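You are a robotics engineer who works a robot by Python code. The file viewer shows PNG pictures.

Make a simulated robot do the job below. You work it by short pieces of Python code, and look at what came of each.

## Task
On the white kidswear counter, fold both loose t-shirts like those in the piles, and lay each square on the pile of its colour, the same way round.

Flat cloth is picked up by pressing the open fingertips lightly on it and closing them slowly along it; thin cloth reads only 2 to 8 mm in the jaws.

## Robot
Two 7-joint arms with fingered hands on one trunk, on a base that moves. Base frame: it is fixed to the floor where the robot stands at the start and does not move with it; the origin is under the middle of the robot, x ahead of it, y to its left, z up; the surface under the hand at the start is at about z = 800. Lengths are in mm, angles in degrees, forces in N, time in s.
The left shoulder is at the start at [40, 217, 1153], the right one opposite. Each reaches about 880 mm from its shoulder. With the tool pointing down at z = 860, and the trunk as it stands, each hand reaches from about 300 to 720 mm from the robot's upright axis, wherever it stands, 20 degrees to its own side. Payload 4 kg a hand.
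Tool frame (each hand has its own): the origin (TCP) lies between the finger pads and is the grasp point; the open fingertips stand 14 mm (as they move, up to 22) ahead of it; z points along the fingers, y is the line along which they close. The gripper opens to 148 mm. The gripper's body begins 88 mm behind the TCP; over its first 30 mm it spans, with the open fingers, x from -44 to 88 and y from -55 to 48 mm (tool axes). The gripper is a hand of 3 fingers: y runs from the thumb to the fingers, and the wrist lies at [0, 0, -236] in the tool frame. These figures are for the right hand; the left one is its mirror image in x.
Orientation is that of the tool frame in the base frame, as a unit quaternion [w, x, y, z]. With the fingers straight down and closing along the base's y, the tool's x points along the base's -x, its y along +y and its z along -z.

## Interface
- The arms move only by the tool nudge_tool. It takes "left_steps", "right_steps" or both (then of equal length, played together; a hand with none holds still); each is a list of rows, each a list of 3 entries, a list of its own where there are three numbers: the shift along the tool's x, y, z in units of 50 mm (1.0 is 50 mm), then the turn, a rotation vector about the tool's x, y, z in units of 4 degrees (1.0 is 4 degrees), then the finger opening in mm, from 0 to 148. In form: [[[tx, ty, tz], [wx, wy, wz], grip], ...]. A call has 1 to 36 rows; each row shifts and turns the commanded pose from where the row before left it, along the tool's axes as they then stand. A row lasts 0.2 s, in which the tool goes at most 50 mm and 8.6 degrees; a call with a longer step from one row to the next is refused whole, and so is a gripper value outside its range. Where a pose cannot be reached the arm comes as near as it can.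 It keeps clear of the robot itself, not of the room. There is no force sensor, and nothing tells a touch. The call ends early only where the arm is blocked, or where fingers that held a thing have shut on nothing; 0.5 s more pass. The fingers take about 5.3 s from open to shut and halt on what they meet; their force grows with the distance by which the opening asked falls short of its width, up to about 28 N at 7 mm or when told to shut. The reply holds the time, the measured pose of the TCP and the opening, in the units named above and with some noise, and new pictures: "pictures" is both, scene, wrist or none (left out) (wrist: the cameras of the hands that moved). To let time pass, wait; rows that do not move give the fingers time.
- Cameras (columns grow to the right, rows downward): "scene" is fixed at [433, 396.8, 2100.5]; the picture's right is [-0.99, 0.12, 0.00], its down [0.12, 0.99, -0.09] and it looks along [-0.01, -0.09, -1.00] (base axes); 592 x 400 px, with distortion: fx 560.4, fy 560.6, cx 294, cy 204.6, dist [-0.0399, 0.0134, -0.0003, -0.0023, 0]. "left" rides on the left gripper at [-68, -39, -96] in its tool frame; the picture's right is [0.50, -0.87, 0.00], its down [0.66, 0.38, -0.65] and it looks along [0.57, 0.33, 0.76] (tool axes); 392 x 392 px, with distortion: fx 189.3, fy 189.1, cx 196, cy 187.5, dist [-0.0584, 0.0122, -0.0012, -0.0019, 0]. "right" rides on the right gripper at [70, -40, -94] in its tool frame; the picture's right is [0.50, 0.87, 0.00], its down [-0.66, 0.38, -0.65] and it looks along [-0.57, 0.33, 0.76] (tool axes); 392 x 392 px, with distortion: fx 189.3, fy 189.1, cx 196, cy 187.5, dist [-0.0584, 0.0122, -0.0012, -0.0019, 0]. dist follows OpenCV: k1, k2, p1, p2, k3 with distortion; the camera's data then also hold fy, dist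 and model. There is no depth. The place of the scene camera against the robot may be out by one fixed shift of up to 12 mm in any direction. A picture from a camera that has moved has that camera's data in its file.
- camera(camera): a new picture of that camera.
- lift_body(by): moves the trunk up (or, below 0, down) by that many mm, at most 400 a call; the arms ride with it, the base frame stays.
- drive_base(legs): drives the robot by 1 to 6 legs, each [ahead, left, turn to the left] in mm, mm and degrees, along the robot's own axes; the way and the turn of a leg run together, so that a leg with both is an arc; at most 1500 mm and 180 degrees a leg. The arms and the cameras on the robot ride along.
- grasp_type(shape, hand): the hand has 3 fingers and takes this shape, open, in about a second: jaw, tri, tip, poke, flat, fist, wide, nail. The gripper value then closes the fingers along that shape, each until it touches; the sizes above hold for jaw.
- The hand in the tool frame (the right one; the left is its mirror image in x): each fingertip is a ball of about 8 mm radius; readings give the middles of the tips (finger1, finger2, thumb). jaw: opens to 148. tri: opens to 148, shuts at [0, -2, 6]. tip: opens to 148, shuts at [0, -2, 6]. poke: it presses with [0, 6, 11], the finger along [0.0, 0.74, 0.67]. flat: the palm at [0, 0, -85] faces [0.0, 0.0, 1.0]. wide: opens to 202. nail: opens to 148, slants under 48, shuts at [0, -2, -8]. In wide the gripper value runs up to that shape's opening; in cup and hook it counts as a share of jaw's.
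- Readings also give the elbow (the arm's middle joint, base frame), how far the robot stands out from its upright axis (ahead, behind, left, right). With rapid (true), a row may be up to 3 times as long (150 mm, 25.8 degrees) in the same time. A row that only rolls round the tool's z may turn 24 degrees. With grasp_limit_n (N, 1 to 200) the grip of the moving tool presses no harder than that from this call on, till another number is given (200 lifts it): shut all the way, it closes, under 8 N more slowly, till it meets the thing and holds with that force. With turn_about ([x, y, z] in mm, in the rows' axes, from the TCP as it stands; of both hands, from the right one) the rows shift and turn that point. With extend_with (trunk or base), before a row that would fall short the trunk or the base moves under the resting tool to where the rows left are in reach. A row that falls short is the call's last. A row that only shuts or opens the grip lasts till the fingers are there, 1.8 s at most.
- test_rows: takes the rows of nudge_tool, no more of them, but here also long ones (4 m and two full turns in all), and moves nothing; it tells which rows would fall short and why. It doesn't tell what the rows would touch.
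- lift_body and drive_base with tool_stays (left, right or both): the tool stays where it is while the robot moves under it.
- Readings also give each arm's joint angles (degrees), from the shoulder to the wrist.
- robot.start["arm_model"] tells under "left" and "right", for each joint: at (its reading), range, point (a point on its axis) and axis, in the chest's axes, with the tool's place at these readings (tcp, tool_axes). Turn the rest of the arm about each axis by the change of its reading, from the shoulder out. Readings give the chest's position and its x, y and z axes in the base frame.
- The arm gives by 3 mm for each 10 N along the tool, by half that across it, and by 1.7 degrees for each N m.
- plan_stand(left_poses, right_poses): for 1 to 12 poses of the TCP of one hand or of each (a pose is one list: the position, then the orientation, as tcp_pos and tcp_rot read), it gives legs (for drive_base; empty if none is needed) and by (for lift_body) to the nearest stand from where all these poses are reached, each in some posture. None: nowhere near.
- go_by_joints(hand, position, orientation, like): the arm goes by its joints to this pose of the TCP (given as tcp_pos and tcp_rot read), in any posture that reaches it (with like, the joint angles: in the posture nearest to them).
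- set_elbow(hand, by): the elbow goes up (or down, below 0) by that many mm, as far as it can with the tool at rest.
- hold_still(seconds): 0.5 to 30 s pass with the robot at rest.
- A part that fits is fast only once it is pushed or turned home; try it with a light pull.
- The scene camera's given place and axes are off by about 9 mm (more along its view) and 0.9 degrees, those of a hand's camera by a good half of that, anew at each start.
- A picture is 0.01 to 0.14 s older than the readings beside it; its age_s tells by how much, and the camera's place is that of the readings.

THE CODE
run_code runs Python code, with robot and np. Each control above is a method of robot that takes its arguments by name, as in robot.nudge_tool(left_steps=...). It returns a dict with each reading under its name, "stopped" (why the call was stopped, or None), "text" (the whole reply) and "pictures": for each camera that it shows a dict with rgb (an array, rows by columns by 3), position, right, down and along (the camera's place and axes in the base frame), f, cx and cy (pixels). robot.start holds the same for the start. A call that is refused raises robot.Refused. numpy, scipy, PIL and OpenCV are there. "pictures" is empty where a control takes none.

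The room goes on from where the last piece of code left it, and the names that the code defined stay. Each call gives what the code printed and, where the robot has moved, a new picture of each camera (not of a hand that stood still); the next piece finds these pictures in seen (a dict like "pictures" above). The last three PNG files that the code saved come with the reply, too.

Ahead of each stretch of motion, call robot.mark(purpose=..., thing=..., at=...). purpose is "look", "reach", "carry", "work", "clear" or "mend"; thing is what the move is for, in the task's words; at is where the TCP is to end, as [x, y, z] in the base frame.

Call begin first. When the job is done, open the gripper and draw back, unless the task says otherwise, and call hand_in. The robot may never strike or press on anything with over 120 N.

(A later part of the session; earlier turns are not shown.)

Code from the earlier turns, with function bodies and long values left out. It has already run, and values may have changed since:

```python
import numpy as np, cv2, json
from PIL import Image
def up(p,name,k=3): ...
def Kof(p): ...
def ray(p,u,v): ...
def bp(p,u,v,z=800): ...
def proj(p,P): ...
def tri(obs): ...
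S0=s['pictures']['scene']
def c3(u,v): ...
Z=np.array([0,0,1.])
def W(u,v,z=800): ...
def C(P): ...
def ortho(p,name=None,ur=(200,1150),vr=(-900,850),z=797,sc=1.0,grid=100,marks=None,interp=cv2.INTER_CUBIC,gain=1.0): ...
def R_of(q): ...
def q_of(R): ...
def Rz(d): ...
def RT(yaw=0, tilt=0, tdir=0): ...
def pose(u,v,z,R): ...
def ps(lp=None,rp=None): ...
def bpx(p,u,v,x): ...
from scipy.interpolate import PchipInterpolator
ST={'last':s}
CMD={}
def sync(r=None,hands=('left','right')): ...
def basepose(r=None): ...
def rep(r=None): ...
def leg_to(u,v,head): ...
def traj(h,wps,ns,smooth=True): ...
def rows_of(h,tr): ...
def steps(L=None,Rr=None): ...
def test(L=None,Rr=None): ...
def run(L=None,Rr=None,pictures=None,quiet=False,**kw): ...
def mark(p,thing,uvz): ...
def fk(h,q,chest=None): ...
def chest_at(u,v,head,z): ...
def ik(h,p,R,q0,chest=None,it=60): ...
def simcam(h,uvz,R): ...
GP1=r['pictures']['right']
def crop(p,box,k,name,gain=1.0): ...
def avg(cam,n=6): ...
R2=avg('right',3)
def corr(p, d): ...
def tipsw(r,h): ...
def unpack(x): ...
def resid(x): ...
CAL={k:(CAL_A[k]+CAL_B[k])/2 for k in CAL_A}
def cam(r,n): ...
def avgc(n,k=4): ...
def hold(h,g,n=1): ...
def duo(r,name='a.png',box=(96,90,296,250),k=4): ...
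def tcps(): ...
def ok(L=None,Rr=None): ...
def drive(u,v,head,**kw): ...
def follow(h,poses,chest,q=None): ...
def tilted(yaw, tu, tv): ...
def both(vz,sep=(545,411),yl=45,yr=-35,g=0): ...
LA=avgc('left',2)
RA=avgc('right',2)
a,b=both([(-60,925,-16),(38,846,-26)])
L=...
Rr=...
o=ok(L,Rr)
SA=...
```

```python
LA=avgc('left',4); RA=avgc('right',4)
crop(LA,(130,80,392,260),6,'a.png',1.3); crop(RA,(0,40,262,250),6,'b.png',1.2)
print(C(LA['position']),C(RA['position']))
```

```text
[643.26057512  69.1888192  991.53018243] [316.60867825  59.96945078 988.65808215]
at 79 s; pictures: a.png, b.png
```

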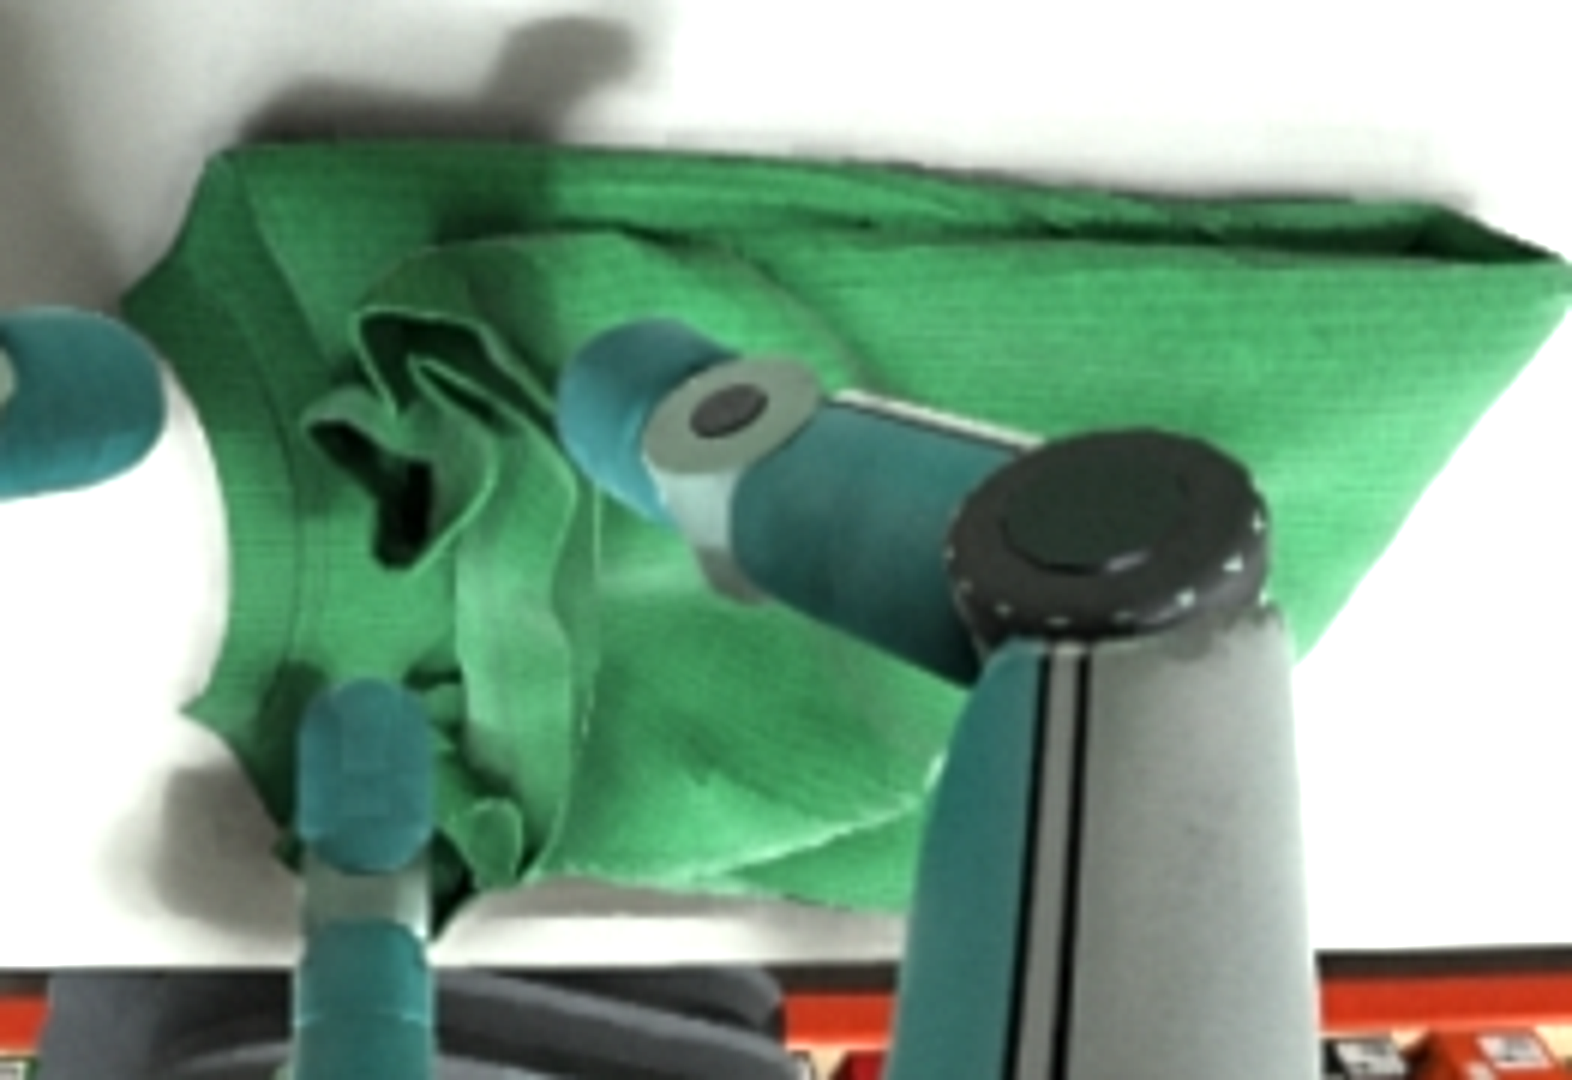

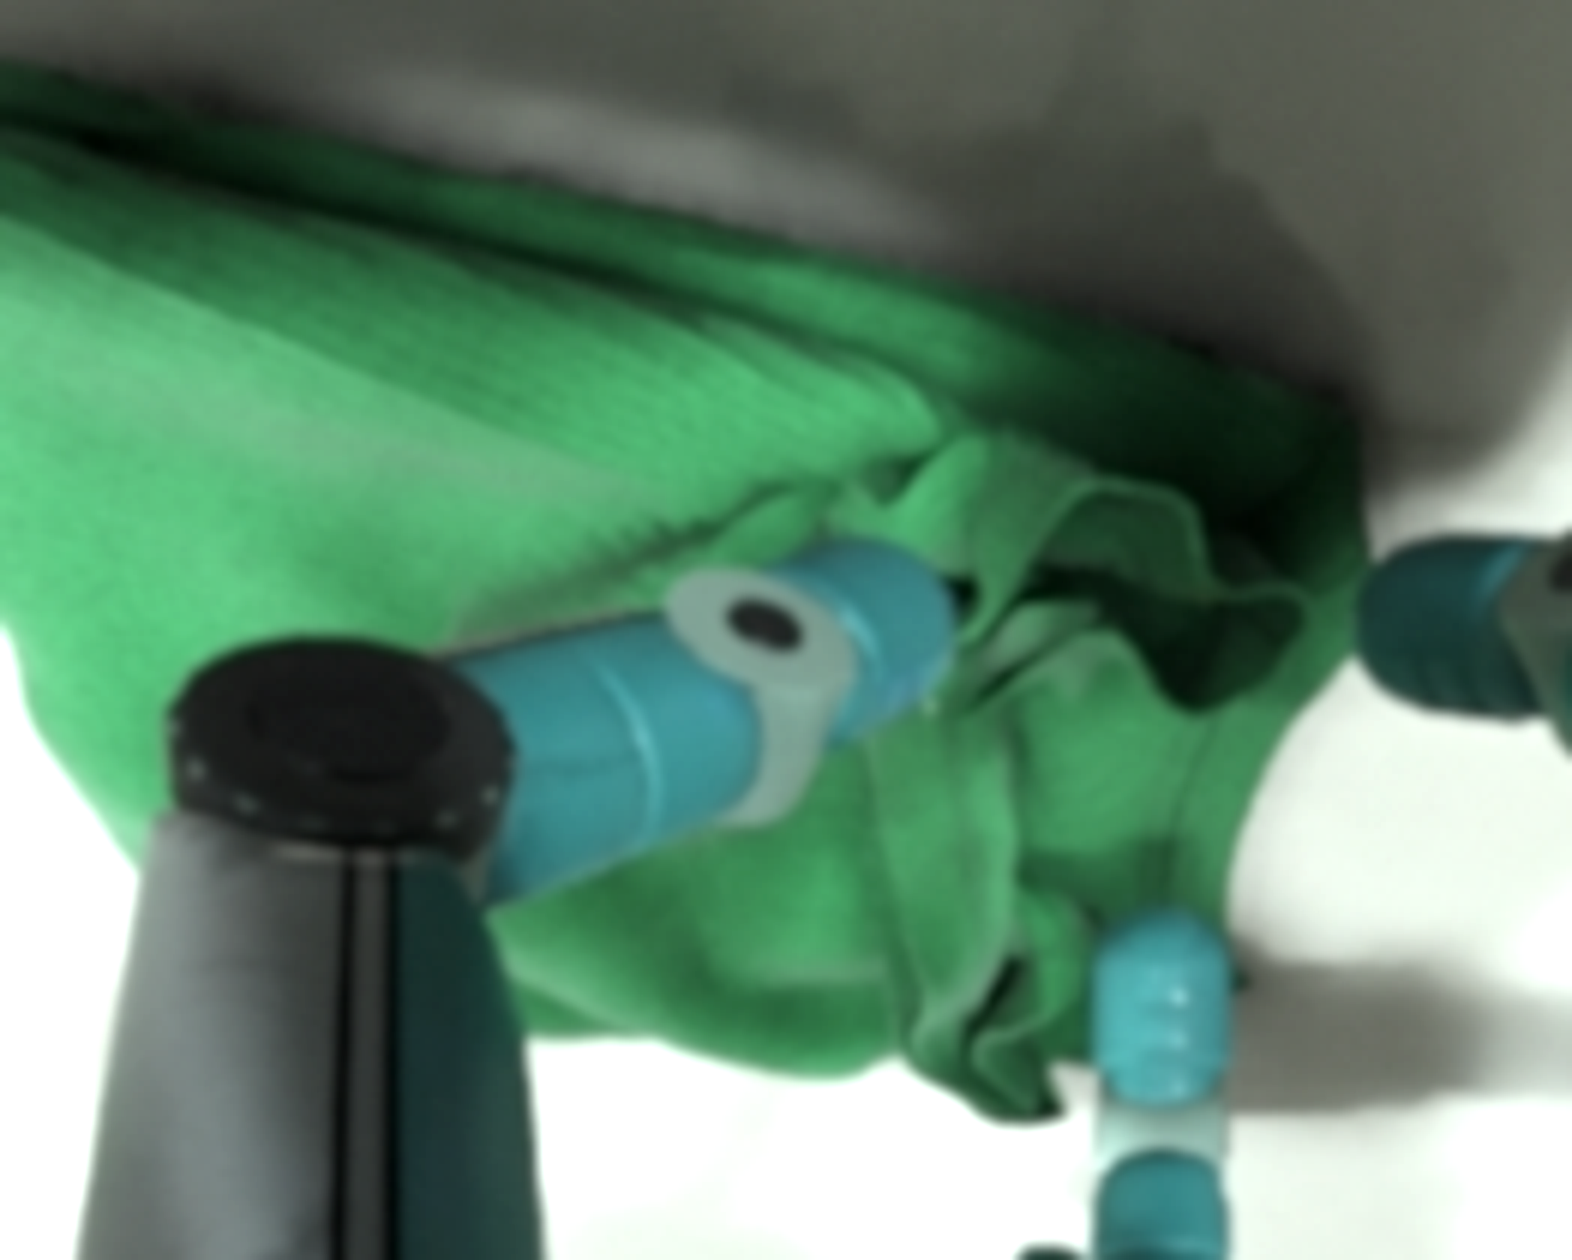

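```python
mark('mend','green t-shirt, ruffled hem',(474,48,831))
L=traj('left',[((490,-5,880),tilted(5,0,-6),30),((474,-8,850),tilted(0,0,-8),30),((474,-4,828),tilted(0,0,-8),30)],[4,2,2])
Rr=traj('right',[((350,-80,905),tilted(-30,4,0),50),((345,-130,895),tilted(-40,4,3),50),((350,-150,890),tilted(-45,4,5),50)],[4,2,2])
o=ok(L,Rr); print(o)
if o=='OK':
    r=run(L,Rr,pictures='wrist')
    L=traj('left',[((474,14,828),None,140),((474,52,831),None,140),((474,62,880),None,140)],[9,11,3],smooth=False)
    o=ok(L); print(o)
    if o=='OK':
        r=run(L,None,pictures='both')
        LA=avgc('left',2); crop(LA,(60,40,332,260),5,'b.png',1.3)
```

```text
OK
t 82.4 stopped None base [ 25.2  89.5 -25.1] chest z 1074.3
  left uvz [474.5  -2.8 827.2] err [ 0.5  1.2 -0.8] ang 0.2 open 28.2 tipz [811.9 811.7 816.6] q [81, 35, -81, 117, -131, 108, -19] elb [ 517.  305. 1033.]
  right uvz [ 350.3 -148.4  890.1] err [0.3 1.6 0.1] ang 0.4 open 49.7 tipz [878.5 877.8 872.7] q [86, 30, -74, 124, -128, 120, 162] elb [ 204. -406. 1061.]
OK
t 87.9 stopped None base [ 25.2  89.5 -25.1] chest z 1074.3
  left uvz [474.5  64.2 879.5] err [ 0.5  2.2 -0.5] ang 0.2 open 130.3 tipz [860.  860.8 875.9] q [87, 46, -78, 125, -124, 112, -23] elb [ 507.  372. 1067.]
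  right uvz [ 350.5 -148.1  890.1] err [0.5 1.9 0.1] ang 0.5 open 49.7 tipz [878.5 877.8 872.7] q [86, 30, -74, 124, -128, 120, 162] elb [ 204. -406. 1061.]
at 88 s; pictures: scene, right, left, b.png
```

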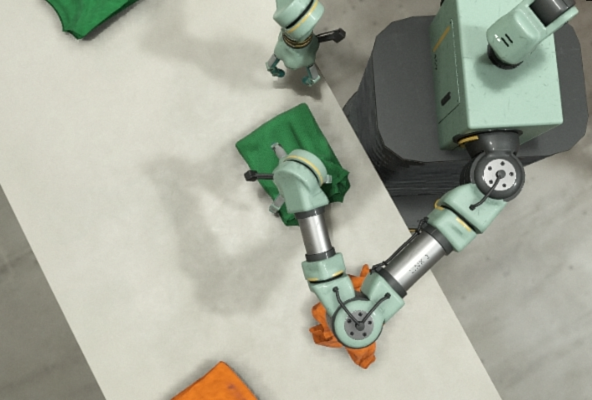

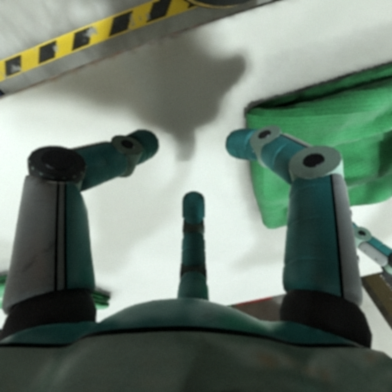

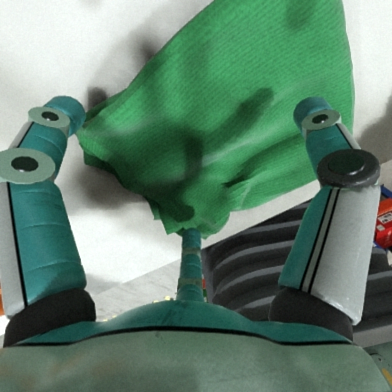

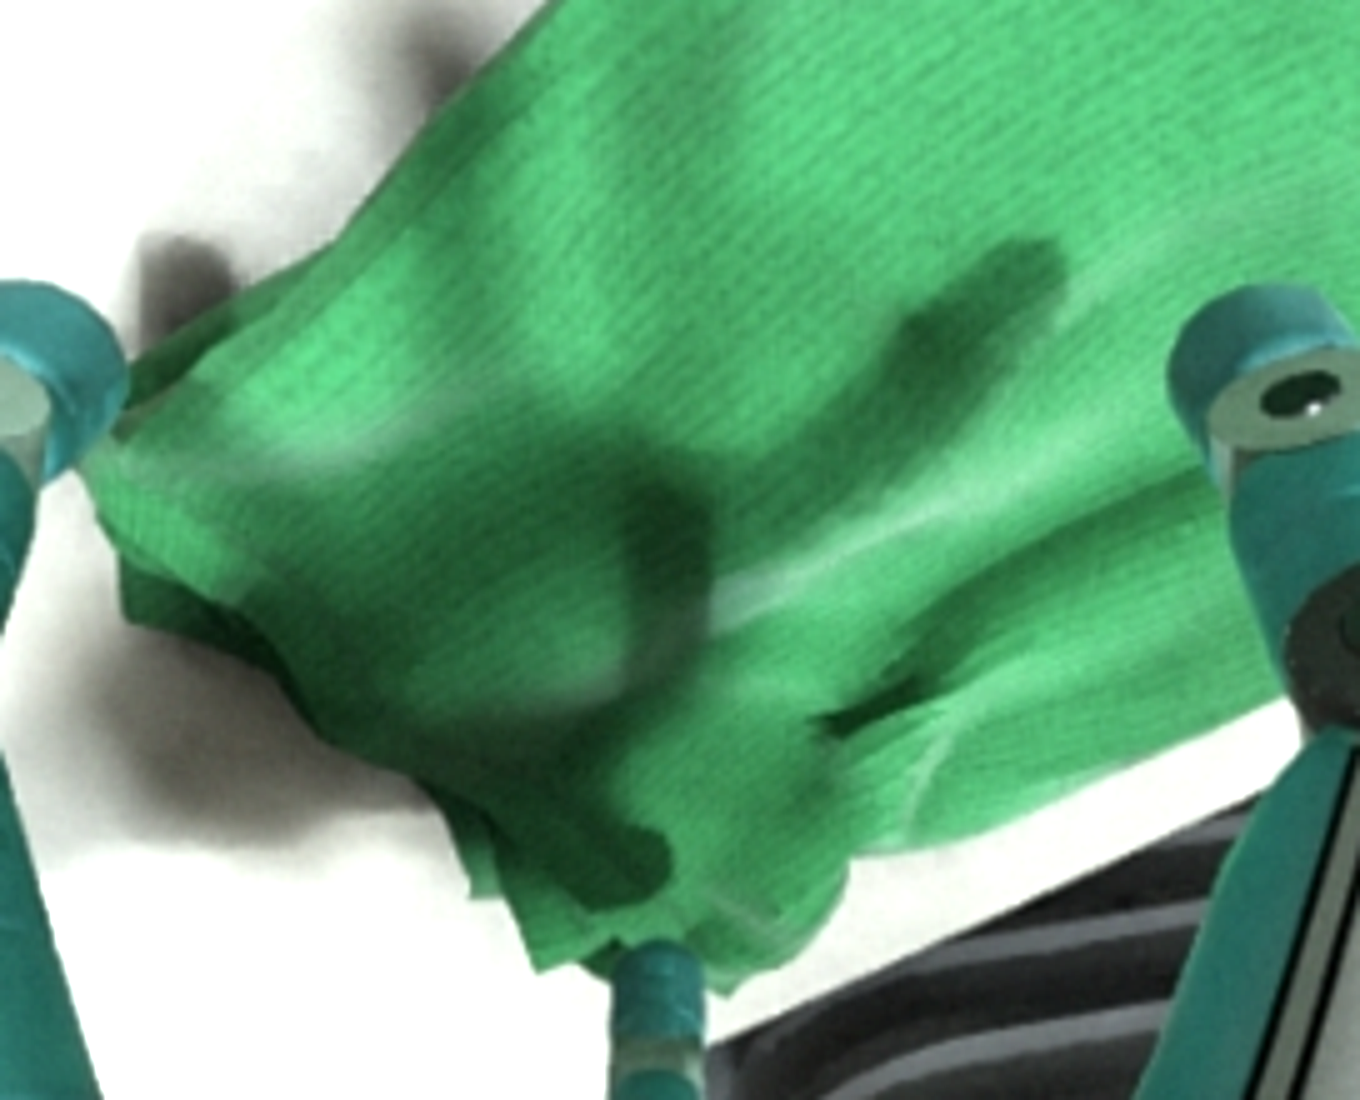

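```python
rep()
SA=avgc('scene',4); RA=avgc('right',3)
_=ortho(SA,'a.png',ur=(300,650),vr=(-200,250),z=812,sc=2.8,grid=50,marks=tcps(),gain=1.2)
crop(RA,(220,50,392,250),6,'b.png',1.2)
```

```text
t 87.9 stopped None base [ 25.2  89.5 -25.1] chest z 1074.3
  left uvz [474.5  64.2 879.5] err [ 0.5  2.2 -0.5] ang 0.2 open 130.3 tipz [860.  860.8 875.9] q [87, 46, -78, 125, -124, 112, -23] elb [ 507.  372. 1067.]
  right uvz [ 350.5 -148.1  890.1] err [0.5 1.9 0.1] ang 0.5 open 49.7 tipz [878.5 877.8 872.7] q [86, 30, -74, 124, -128, 120, 162] elb [ 204. -406. 1061.]
at 88 s; pictures: a.png, b.png
```

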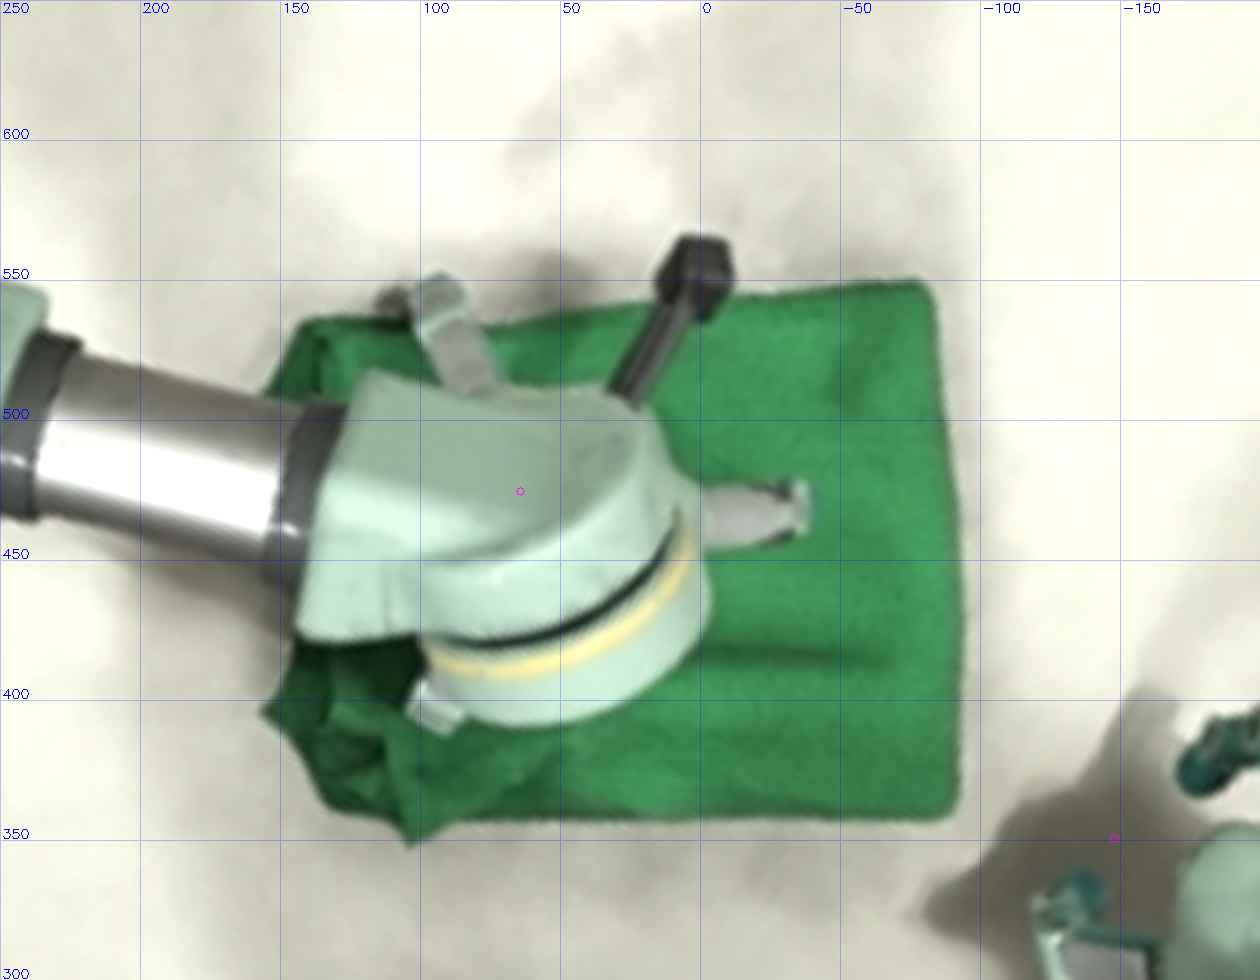

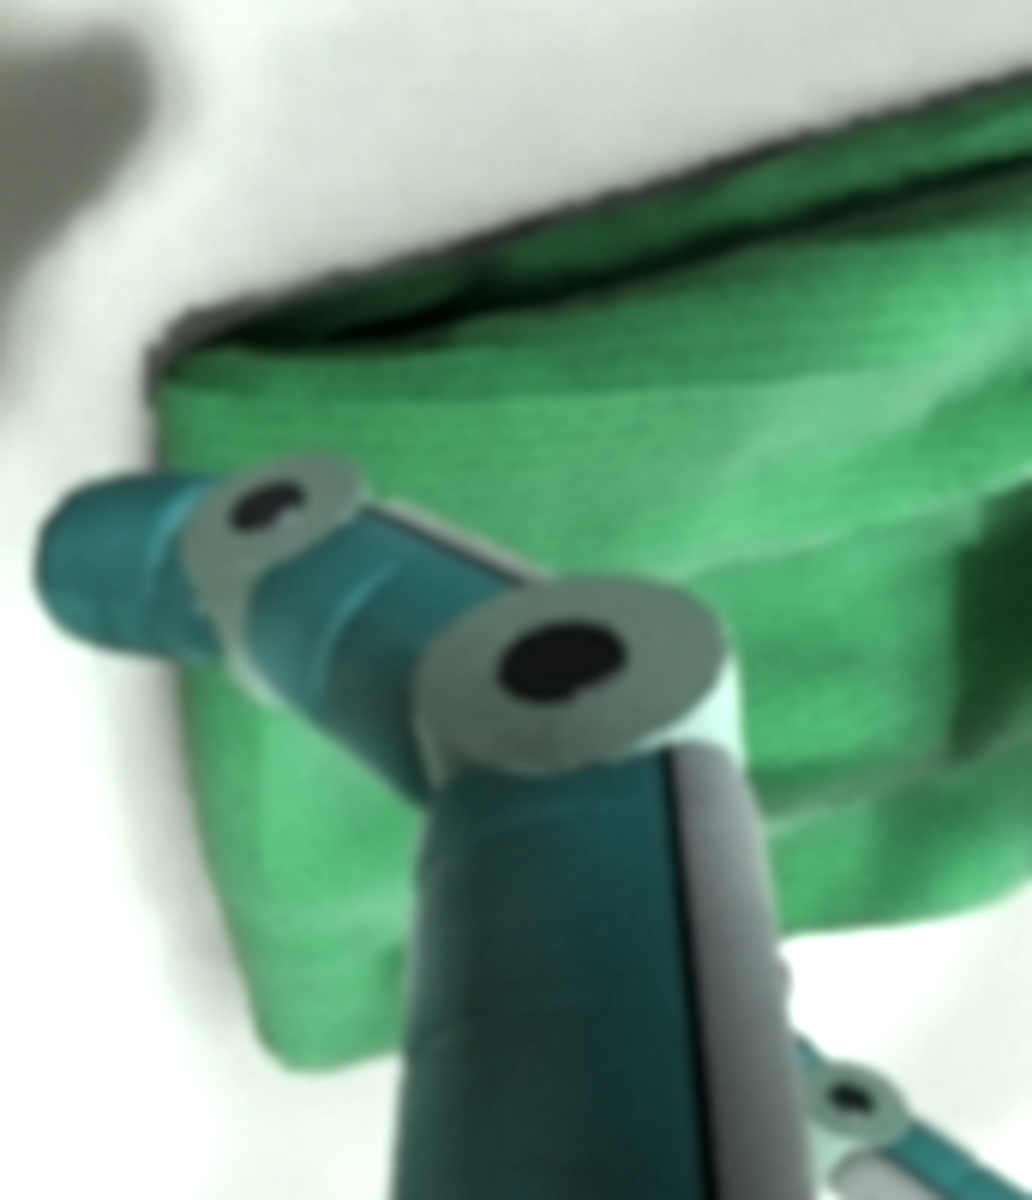

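```python
mark('reach','folded green t-shirt, folded end',(522,-91,814))
L=traj('left',[((510,-50,885),tilted(40,-3,4),44),((522,-90,850),tilted(62,-4,9),44)],[10,8])
Rr=traj('right',[((368,-115,875),tilted(-52,4,7),44),((384,-99,850),tilted(-58,4,9),44)],[10,8])
o=ok(L,Rr); print(o)
if o=='OK':
    r=run(L,Rr,pictures='both')
    LA=avgc('left',2); RA=avgc('right',2)
    a=ortho(LA,None,ur=(320,600),vr=(-160,10),z=812,sc=4,grid=50,marks=tcps()); b=ortho(RA,None,ur=(320,600),vr=(-160,10),z=812,sc=4,grid=50,marks=tcps())
    Image.fromarray(np.hstack([a,b])).save('a.png')
```

```text
OK
t 92.3 stopped None base [ 25.2  89.5 -25.1] chest z 1071.5
  left uvz [522.1 -89.  849.6] err [ 0.1  1.  -0.4] ang 0.2 open 43.9 tipz [839.9 833.9 831.5] q [89, 12, -86, 76, -134, 128, 16] elb [ 503.  154. 1069.]
  right uvz [384.1 -97.6 850.1] err [0.1 1.4 0.1] ang 0.1 open 42.6 tipz [841.1 835.8 831.5] q [76, 21, -70, 117, -138, 123, 173] elb [ 237. -366.  999.]
at 92 s; pictures: scene, right, left, a.png
```

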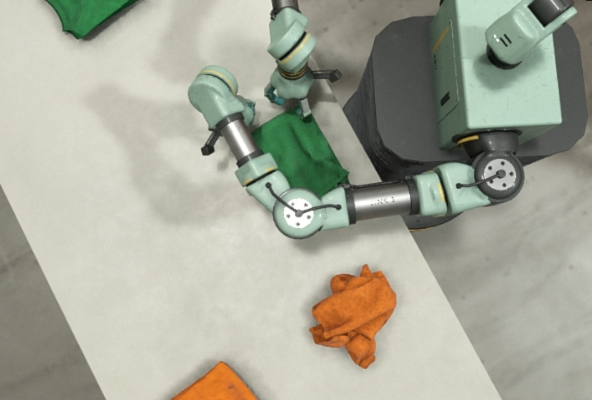

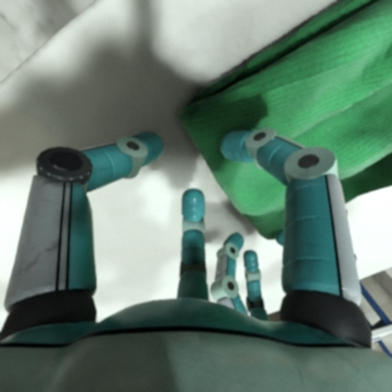

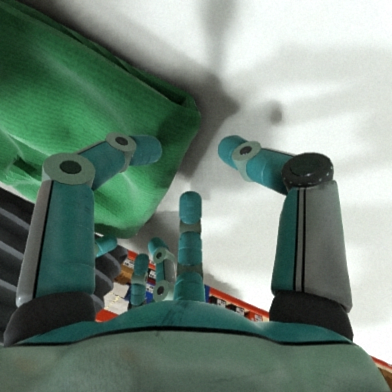

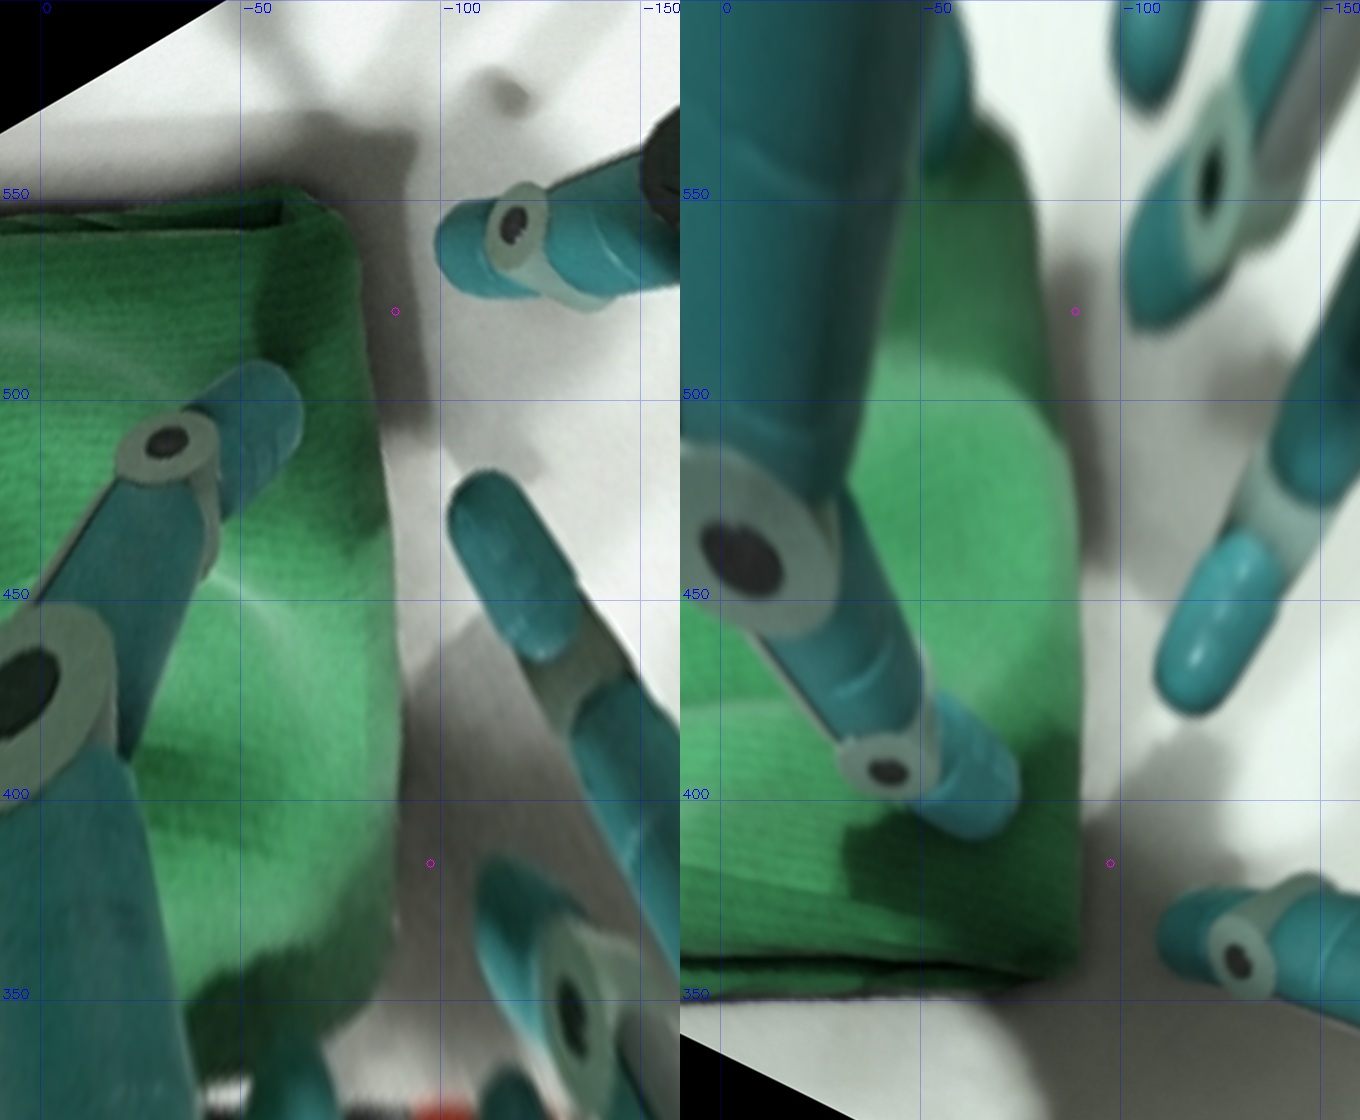

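```python
L=traj('left',[((521,-86,828),None,44),((521,-86,814.5),None,44)],[2,2])
Rr=traj('right',[((383,-95,828),None,44),((383,-95,814.5),None,44)],[2,2])
r=run(L,Rr,pictures='wrist'); duo(r,'a.png')
L=traj('left',[((521,-86,813.5),tilted(62,-4,13),0),((521,-86,813.5),None,0)],[8,2],smooth=False)
Rr=traj('right',[((383,-95,813.5),tilted(-58,4,13),0),((383,-95,813.5),None,0)],[8,2],smooth=False)
o=ok(L,Rr); print(o)
if o=='OK':
    r=run(L,Rr,pictures='both'); duo(r,'b.png'); print(r['left_fingertips'],r['right_fingertips'])
```

```text
t 93.7 stopped None base [ 25.2  89.5 -25.1] chest z 1071.5
  left uvz [521.9 -84.8 818.3] err [0.9 1.2 3.8] ang 0.5 open 44.6 tipz [808.4 802.5 800.9] q [86, 12, -86, 77, -135, 125, 18] elb [ 504.  159. 1046.]
  right uvz [382.6 -93.9 818.6] err [-0.4  1.1  4.1] ang 0.3 open 44.2 tipz [809.5 804.3 802.2] q [72, 21, -72, 117, -142, 122, 173] elb [ 232. -361.  973.]
OK
t 96.5 stopped None base [ 25.2  89.5 -25.1] chest z 1071.3
  left uvz [521.1 -85.9 815.9] err [0.1 0.1 2.4] ang 0.3 open 0.0 tipz [808.4 801.3 801.5] q [87, 10, -89, 73, -135, 128, 16] elb [ 498.  142. 1053.]
  right uvz [384.  -94.1 816.5] err [1.  0.9 3. ] ang 0.2 open 0.0 tipz [808.6 802.3 803.2] q [69, 23, -68, 117, -140, 119, 172] elb [ 220. -368.  959.]
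[[-12.2, 7.8, 2.8], [3.0, 6.0, 7.3], [0.4, -2.9, 6.0]] [[12.4, 7.7, 3.3], [-2.4, 4.8, 6.9], [0.8, -4.0, 4.8]]
at 97 s; pictures: scene, right, left, a.png, b.png
```

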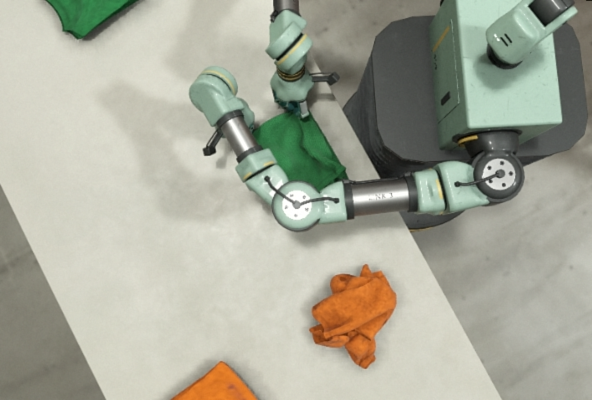

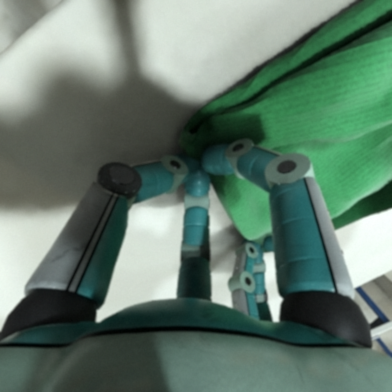

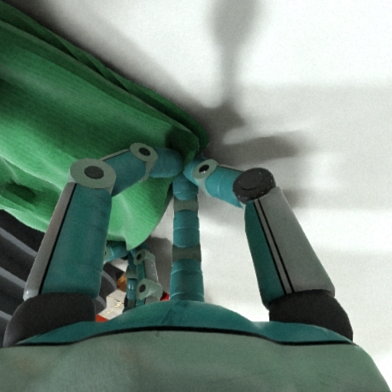

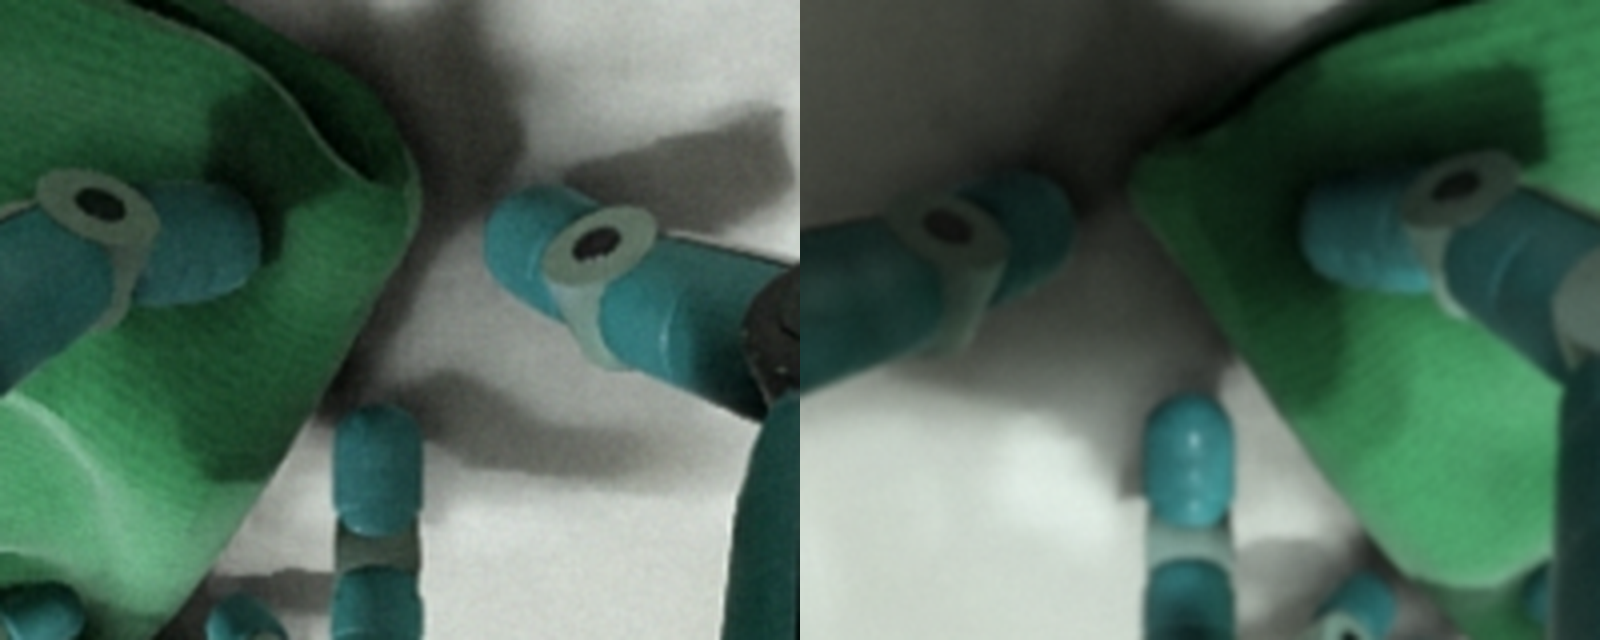

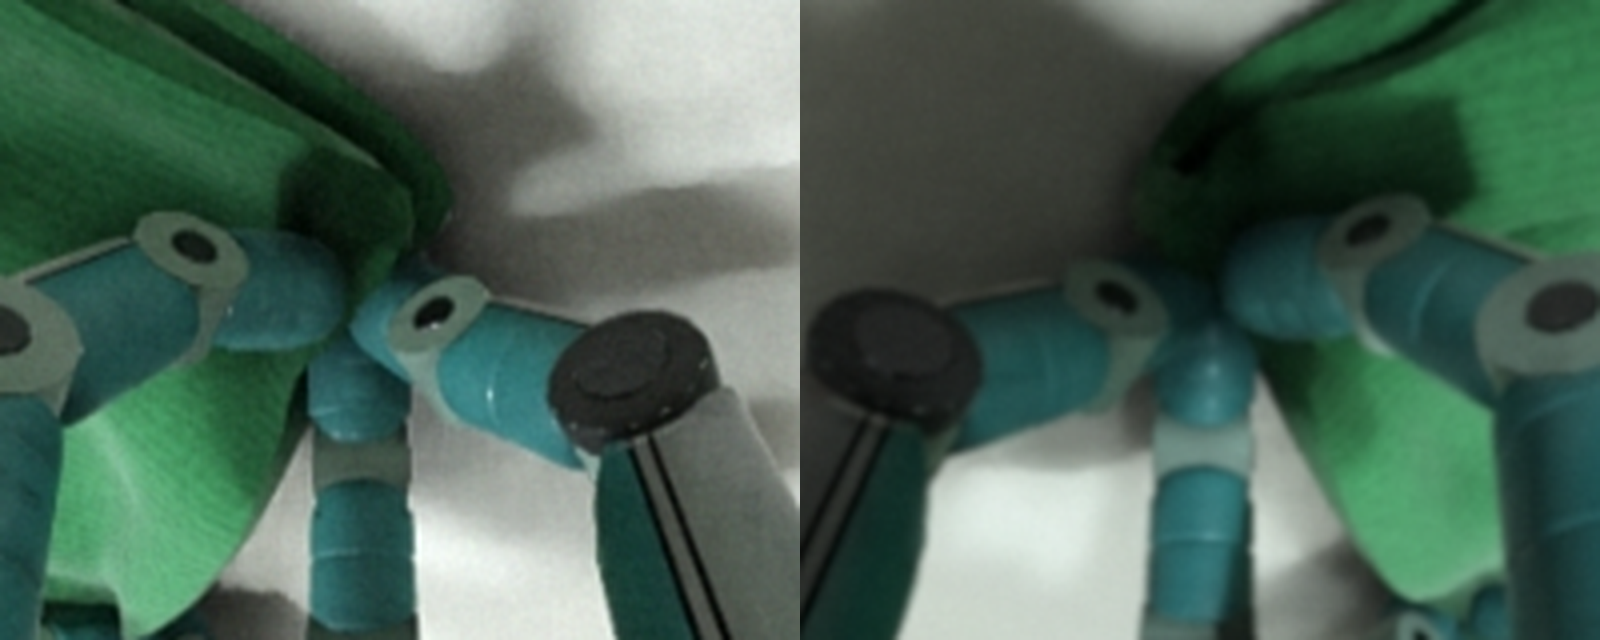

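```python
mark('carry','folded green t-shirt',(540,-520,860))
L=traj('left',[((521,-80,848),tilted(62,-4,12),0)],[4])
Rr=traj('right',[((383,-89,848),tilted(-58,4,12),0)],[4])
r=run(L,Rr,pictures='both'); duo(r,'b.png'); print(r['left_fingertips'],r['right_fingertips'])
```

```text
t 98.5 stopped None base [ 25.2  89.6 -25.1] chest z 1071.3
  left uvz [520.8 -78.6 848.3] err [-0.2  1.4  0.3] ang 0.2 open 0.0 tipz [840.7 833.7 833.9] q [90, 11, -89, 76, -133, 130, 16] elb [ 502.  152. 1076.]
  right uvz [383.4 -87.5 848.5] err [0.4 1.5 0.5] ang 0.2 open 0.0 tipz [840.6 832.5 834.3] q [73, 21, -68, 118, -139, 123, 173] elb [ 235. -363.  983.]
[[-12.2, 7.8, 2.8], [3.9, 6.0, 7.2], [0.4, -2.9, 6.0]] [[13.0, 8.5, 3.2], [-3.3, 5.1, 8.6], [0.5, -4.1, 5.7]]
at 99 s; pictures: scene, right, left, b.png
```

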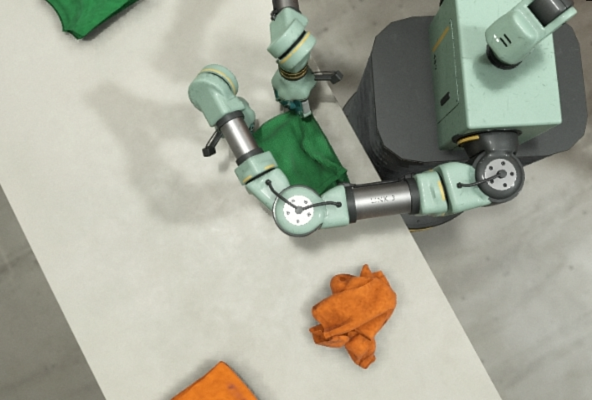

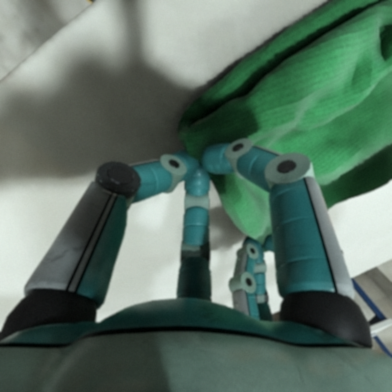

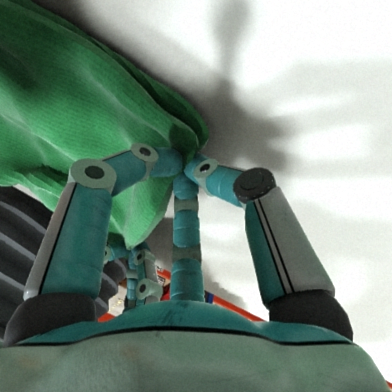

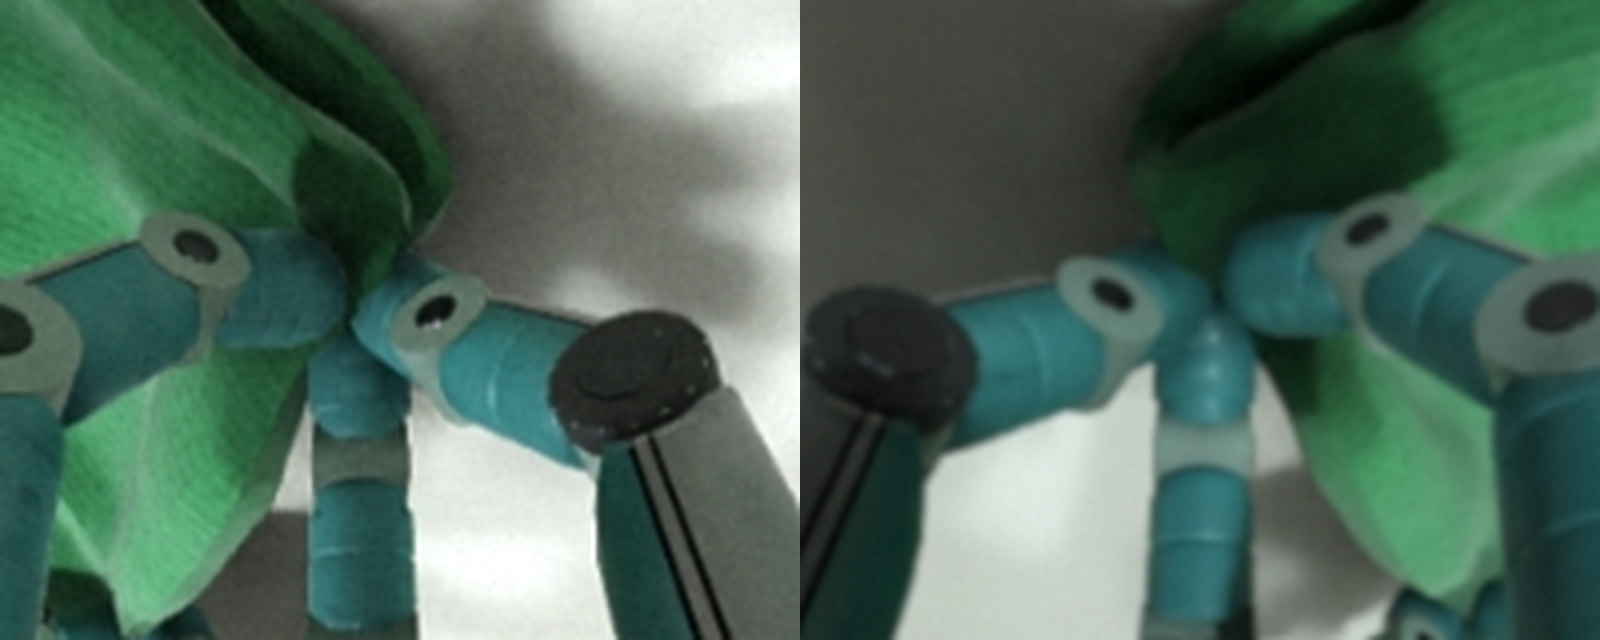

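```python
PAIR=dict(a0=3.7,half=69.2,yl=62,yr=-58,out=4)
def pairw(c,a,tv,g=0,half=None,out=None):
    half=half or PAIR['half']; out=PAIR['out'] if out is None else out
    d=np.array([np.cos(np.radians(a)),np.sin(np.radians(a)),0]); c=np.array(c,float); Rr_=Rz(a-PAIR['a0'])
    return (tuple(c+half*d),Rr_@tilted(PAIR['yl'],-out,tv),g),(tuple(c-half*d),Rr_@tilted(PAIR['yr'],out,tv),g)
def pairtraj(ws,ns,smooth=True):
    # dense, so that the pair turns as one body
    c0=(C(CMD['left'][0])+C(CMD['right'][0]))/2; d=C(CMD['left'][0])-C(CMD['right'][0]); a0=np.degrees(np.arctan2(d[1],d[0]))
    a0+=360*np.round((ws[0][1]-a0)/360)
    X=np.array([list(c0)+[a0,PAIR['tv']]]+[list(w[0])+[w[1],w[2]] for w in ws]); T=np.concatenate([[0],np.cumsum(ns)]); t=np.arange(1,T[-1]+1)
    Y=PchipInterpolator(T,X,axis=0)(t) if smooth and len(X)>2 else np.stack([np.interp(t,T,X[:,i]) for i in range(5)],1)
    L=[];Rr=[]
    for y,tt in zip(Y,t):
        w=ws[int(np.searchsorted(T,tt))-1]; g=w[3] if len(w)>3 else 0
        l,r_=pairw(y[:3],y[3],y[4],g); L.append((W(*l[0]),l[1],float(g))); Rr.append((W(*r_[0]),r_[1],float(g)))
    return L,Rr
PAIR['tv']=12
L,Rr=pairtraj([((455,-20,930),5,8),((462,35,1010),12,3)],[6,6])
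o=ok(L,Rr); print(o)
if o=='OK':
    r=run(L,Rr,pictures='both'); PAIR['tv']=3; duo(r,'b.png',(40,0,352,300),2)
```

```text
OK
t 102.3 stopped None base [ 25.2  89.5 -25.1] chest z 1072.2
  left uvz [ 529.9   51.7 1009.9] err [ 0.2  2.3 -0.1] ang 0.2 open 0.0 tipz [999.9 995.2 995.7] q [105, 35, -80, 96, -126, 141, 16] elb [ 509.  306. 1160.]
  right uvz [ 394.8   22.9 1009.9] err [ 0.5  2.3 -0.1] ang 0.2 open 0.0 tipz [999.5 993.7 995.9] q [97, -3, -64, 101, -136, 142, 166] elb [ 315. -236. 1130.]
at 102 s; pictures: scene, right, left, b.png
```

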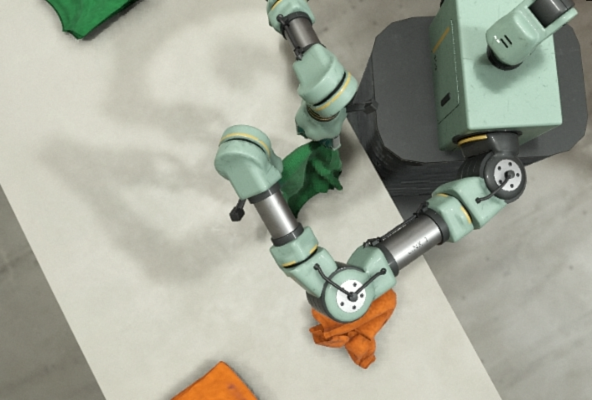

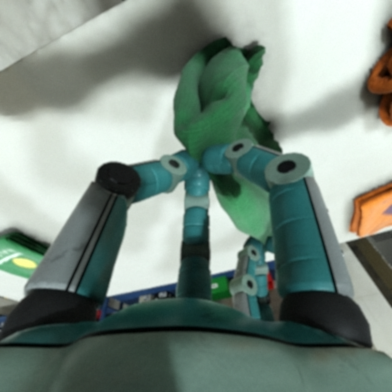

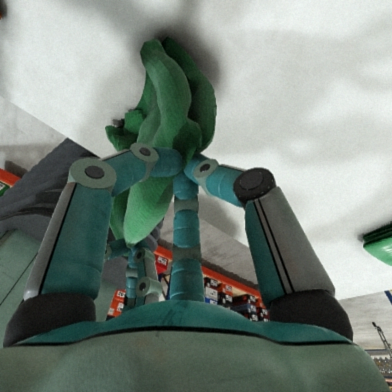

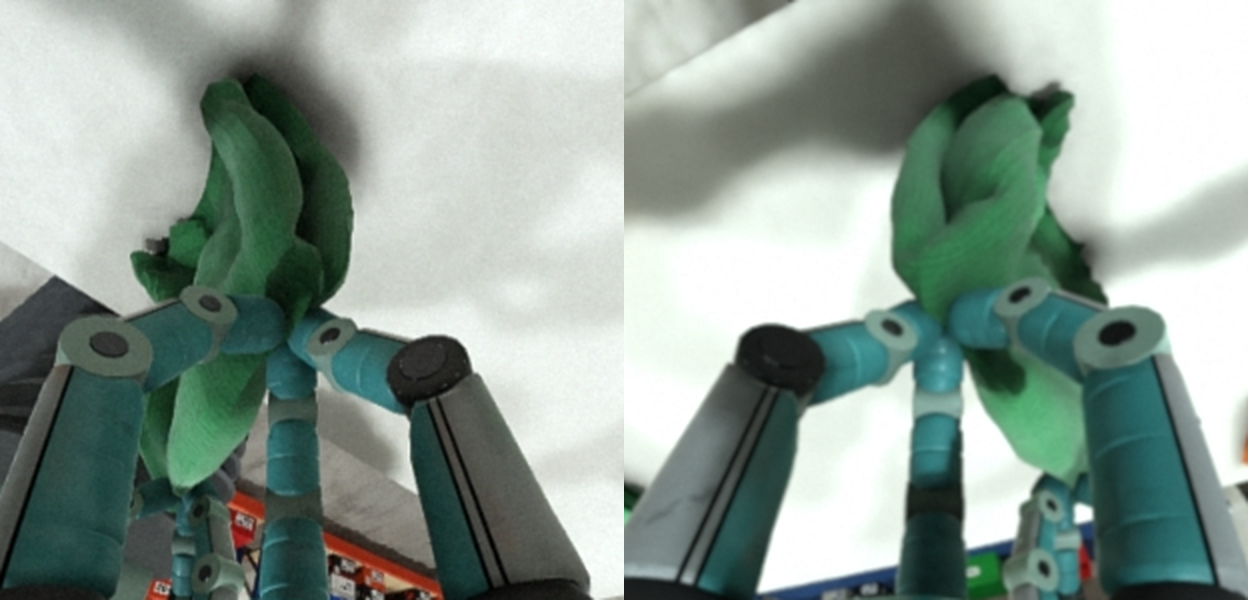

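```python
def lift(by,**kw):
    r=robot.lift_body(by=by,**kw); ST['last']=r
    for h in CMD:
        if kw.get('tool_stays') not in (h,'both'): CMD[h][0]=CMD[h][0]+Z*by
    rep(); return r
r=lift(105)
L,Rr=pairtraj([((480,-120,1115),67,0)],[12])
o=ok(L,Rr); print(o)
if o=='OK':
    r=run(L,Rr,pictures='both'); PAIR['tv']=0; duo(r,'b.png',(40,0,352,300),2)
def ps(lp=None,rp=None):
    kw={}
    if lp: kw['left_poses']=lp
    if rp: kw['right_poses']=rp
    r=robot.plan_stand(**kw); legs=r.get('legs')
    if legs is None: return None
    x0_,y0_,h=ST['last']['robot x, y, heading']; x=np.array([x0_,y0_,0])
    for a,l,t in legs:
        x=x+Rz(h)@np.array([a,l,0]); h+=t
    return r.get('by'),'stand(u,v)',C(x)[:2].round(),'head',round(h-21.4,1)
for v in (-700,-850): print(ps([pose(560,v+200,850,RT())],[pose(560,v-200,850,RT())]))
G=corr(GP1,CAL['right']); S0c=corr(S0,CAL['scene']); R2c=corr(R2,CAL['right'])
for a,b in [((190,93),(728,597)),((238,116),(762,547))]:
    X,res=tri([(S0c,*c3(*a)),(G,*c3(*b))]); print(C(X).round(),np.round(res,1))
for z in (818,828):
    print(z,[C(bp(G,*c3(*a),z)).round()[:2].tolist() for a in [(728,597),(603,659),(762,547),(538,677),(520,272),(290,490)]])
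```

```text
t 104.3 stopped None base [ 25.2  89.5 -25.1] chest z 1175.1
  left uvz [ 530.7   51.5 1113. ] err [ 1.   2.1 -2. ] ang 0.2 open 0.0 tipz [1102.8 1098.3 1098.8] q [104, 35, -79, 96, -127, 142, 16] elb [ 509.  305. 1260.]
  right uvz [ 395.4   22.3 1113.5] err [ 1.1  1.7 -1.5] ang 0.1 open 0.0 tipz [1103.1 1097.3 1099.5] q [97, -3, -64, 101, -136, 142, 166] elb [ 315. -236. 1232.]
OK
t 107.9 stopped None base [ 25.2  89.5 -25.1] chest z 1175.7
  left uvz [ 506.7  -55.3 1114.2] err [-0.4  1.  -0.8] ang 0.3 open 0.0 tipz [1103.4 1099.6 1100. ] q [99, 21, -70, 90, -134, 140, 79] elb [ 512.  218. 1240.]
  right uvz [ 453.4 -182.5 1114.7] err [ 0.4  1.2 -0.3] ang 0.3 open 0.0 tipz [1103.8 1098.5 1100.8] q [105, 21, -80, 89, -121, 128, 85] elb [ 233. -363. 1271.]
(-200.0, 'stand(u,v)', array([ 106., -445.]), 'head', -10.1)
(-200.0, 'stand(u,v)', array([ 110., -613.]), 'head', -10.1)
[ 777. -514.  822.] [1.2 1.2]
[ 752. -480.  819.] [2.1 2.1]
818 [[781.0, -514.0], [791.0, -620.0], [751.0, -478.0], [782.0, -674.0], [541.0, -512.0], [563.0, -696.0]]
828 [[770.0, -511.0], [780.0, -614.0], [742.0, -477.0], [772.0, -666.0], [539.0, -510.0], [561.0, -687.0]]
at 109 s; pictures: scene, right, left, b.png
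```

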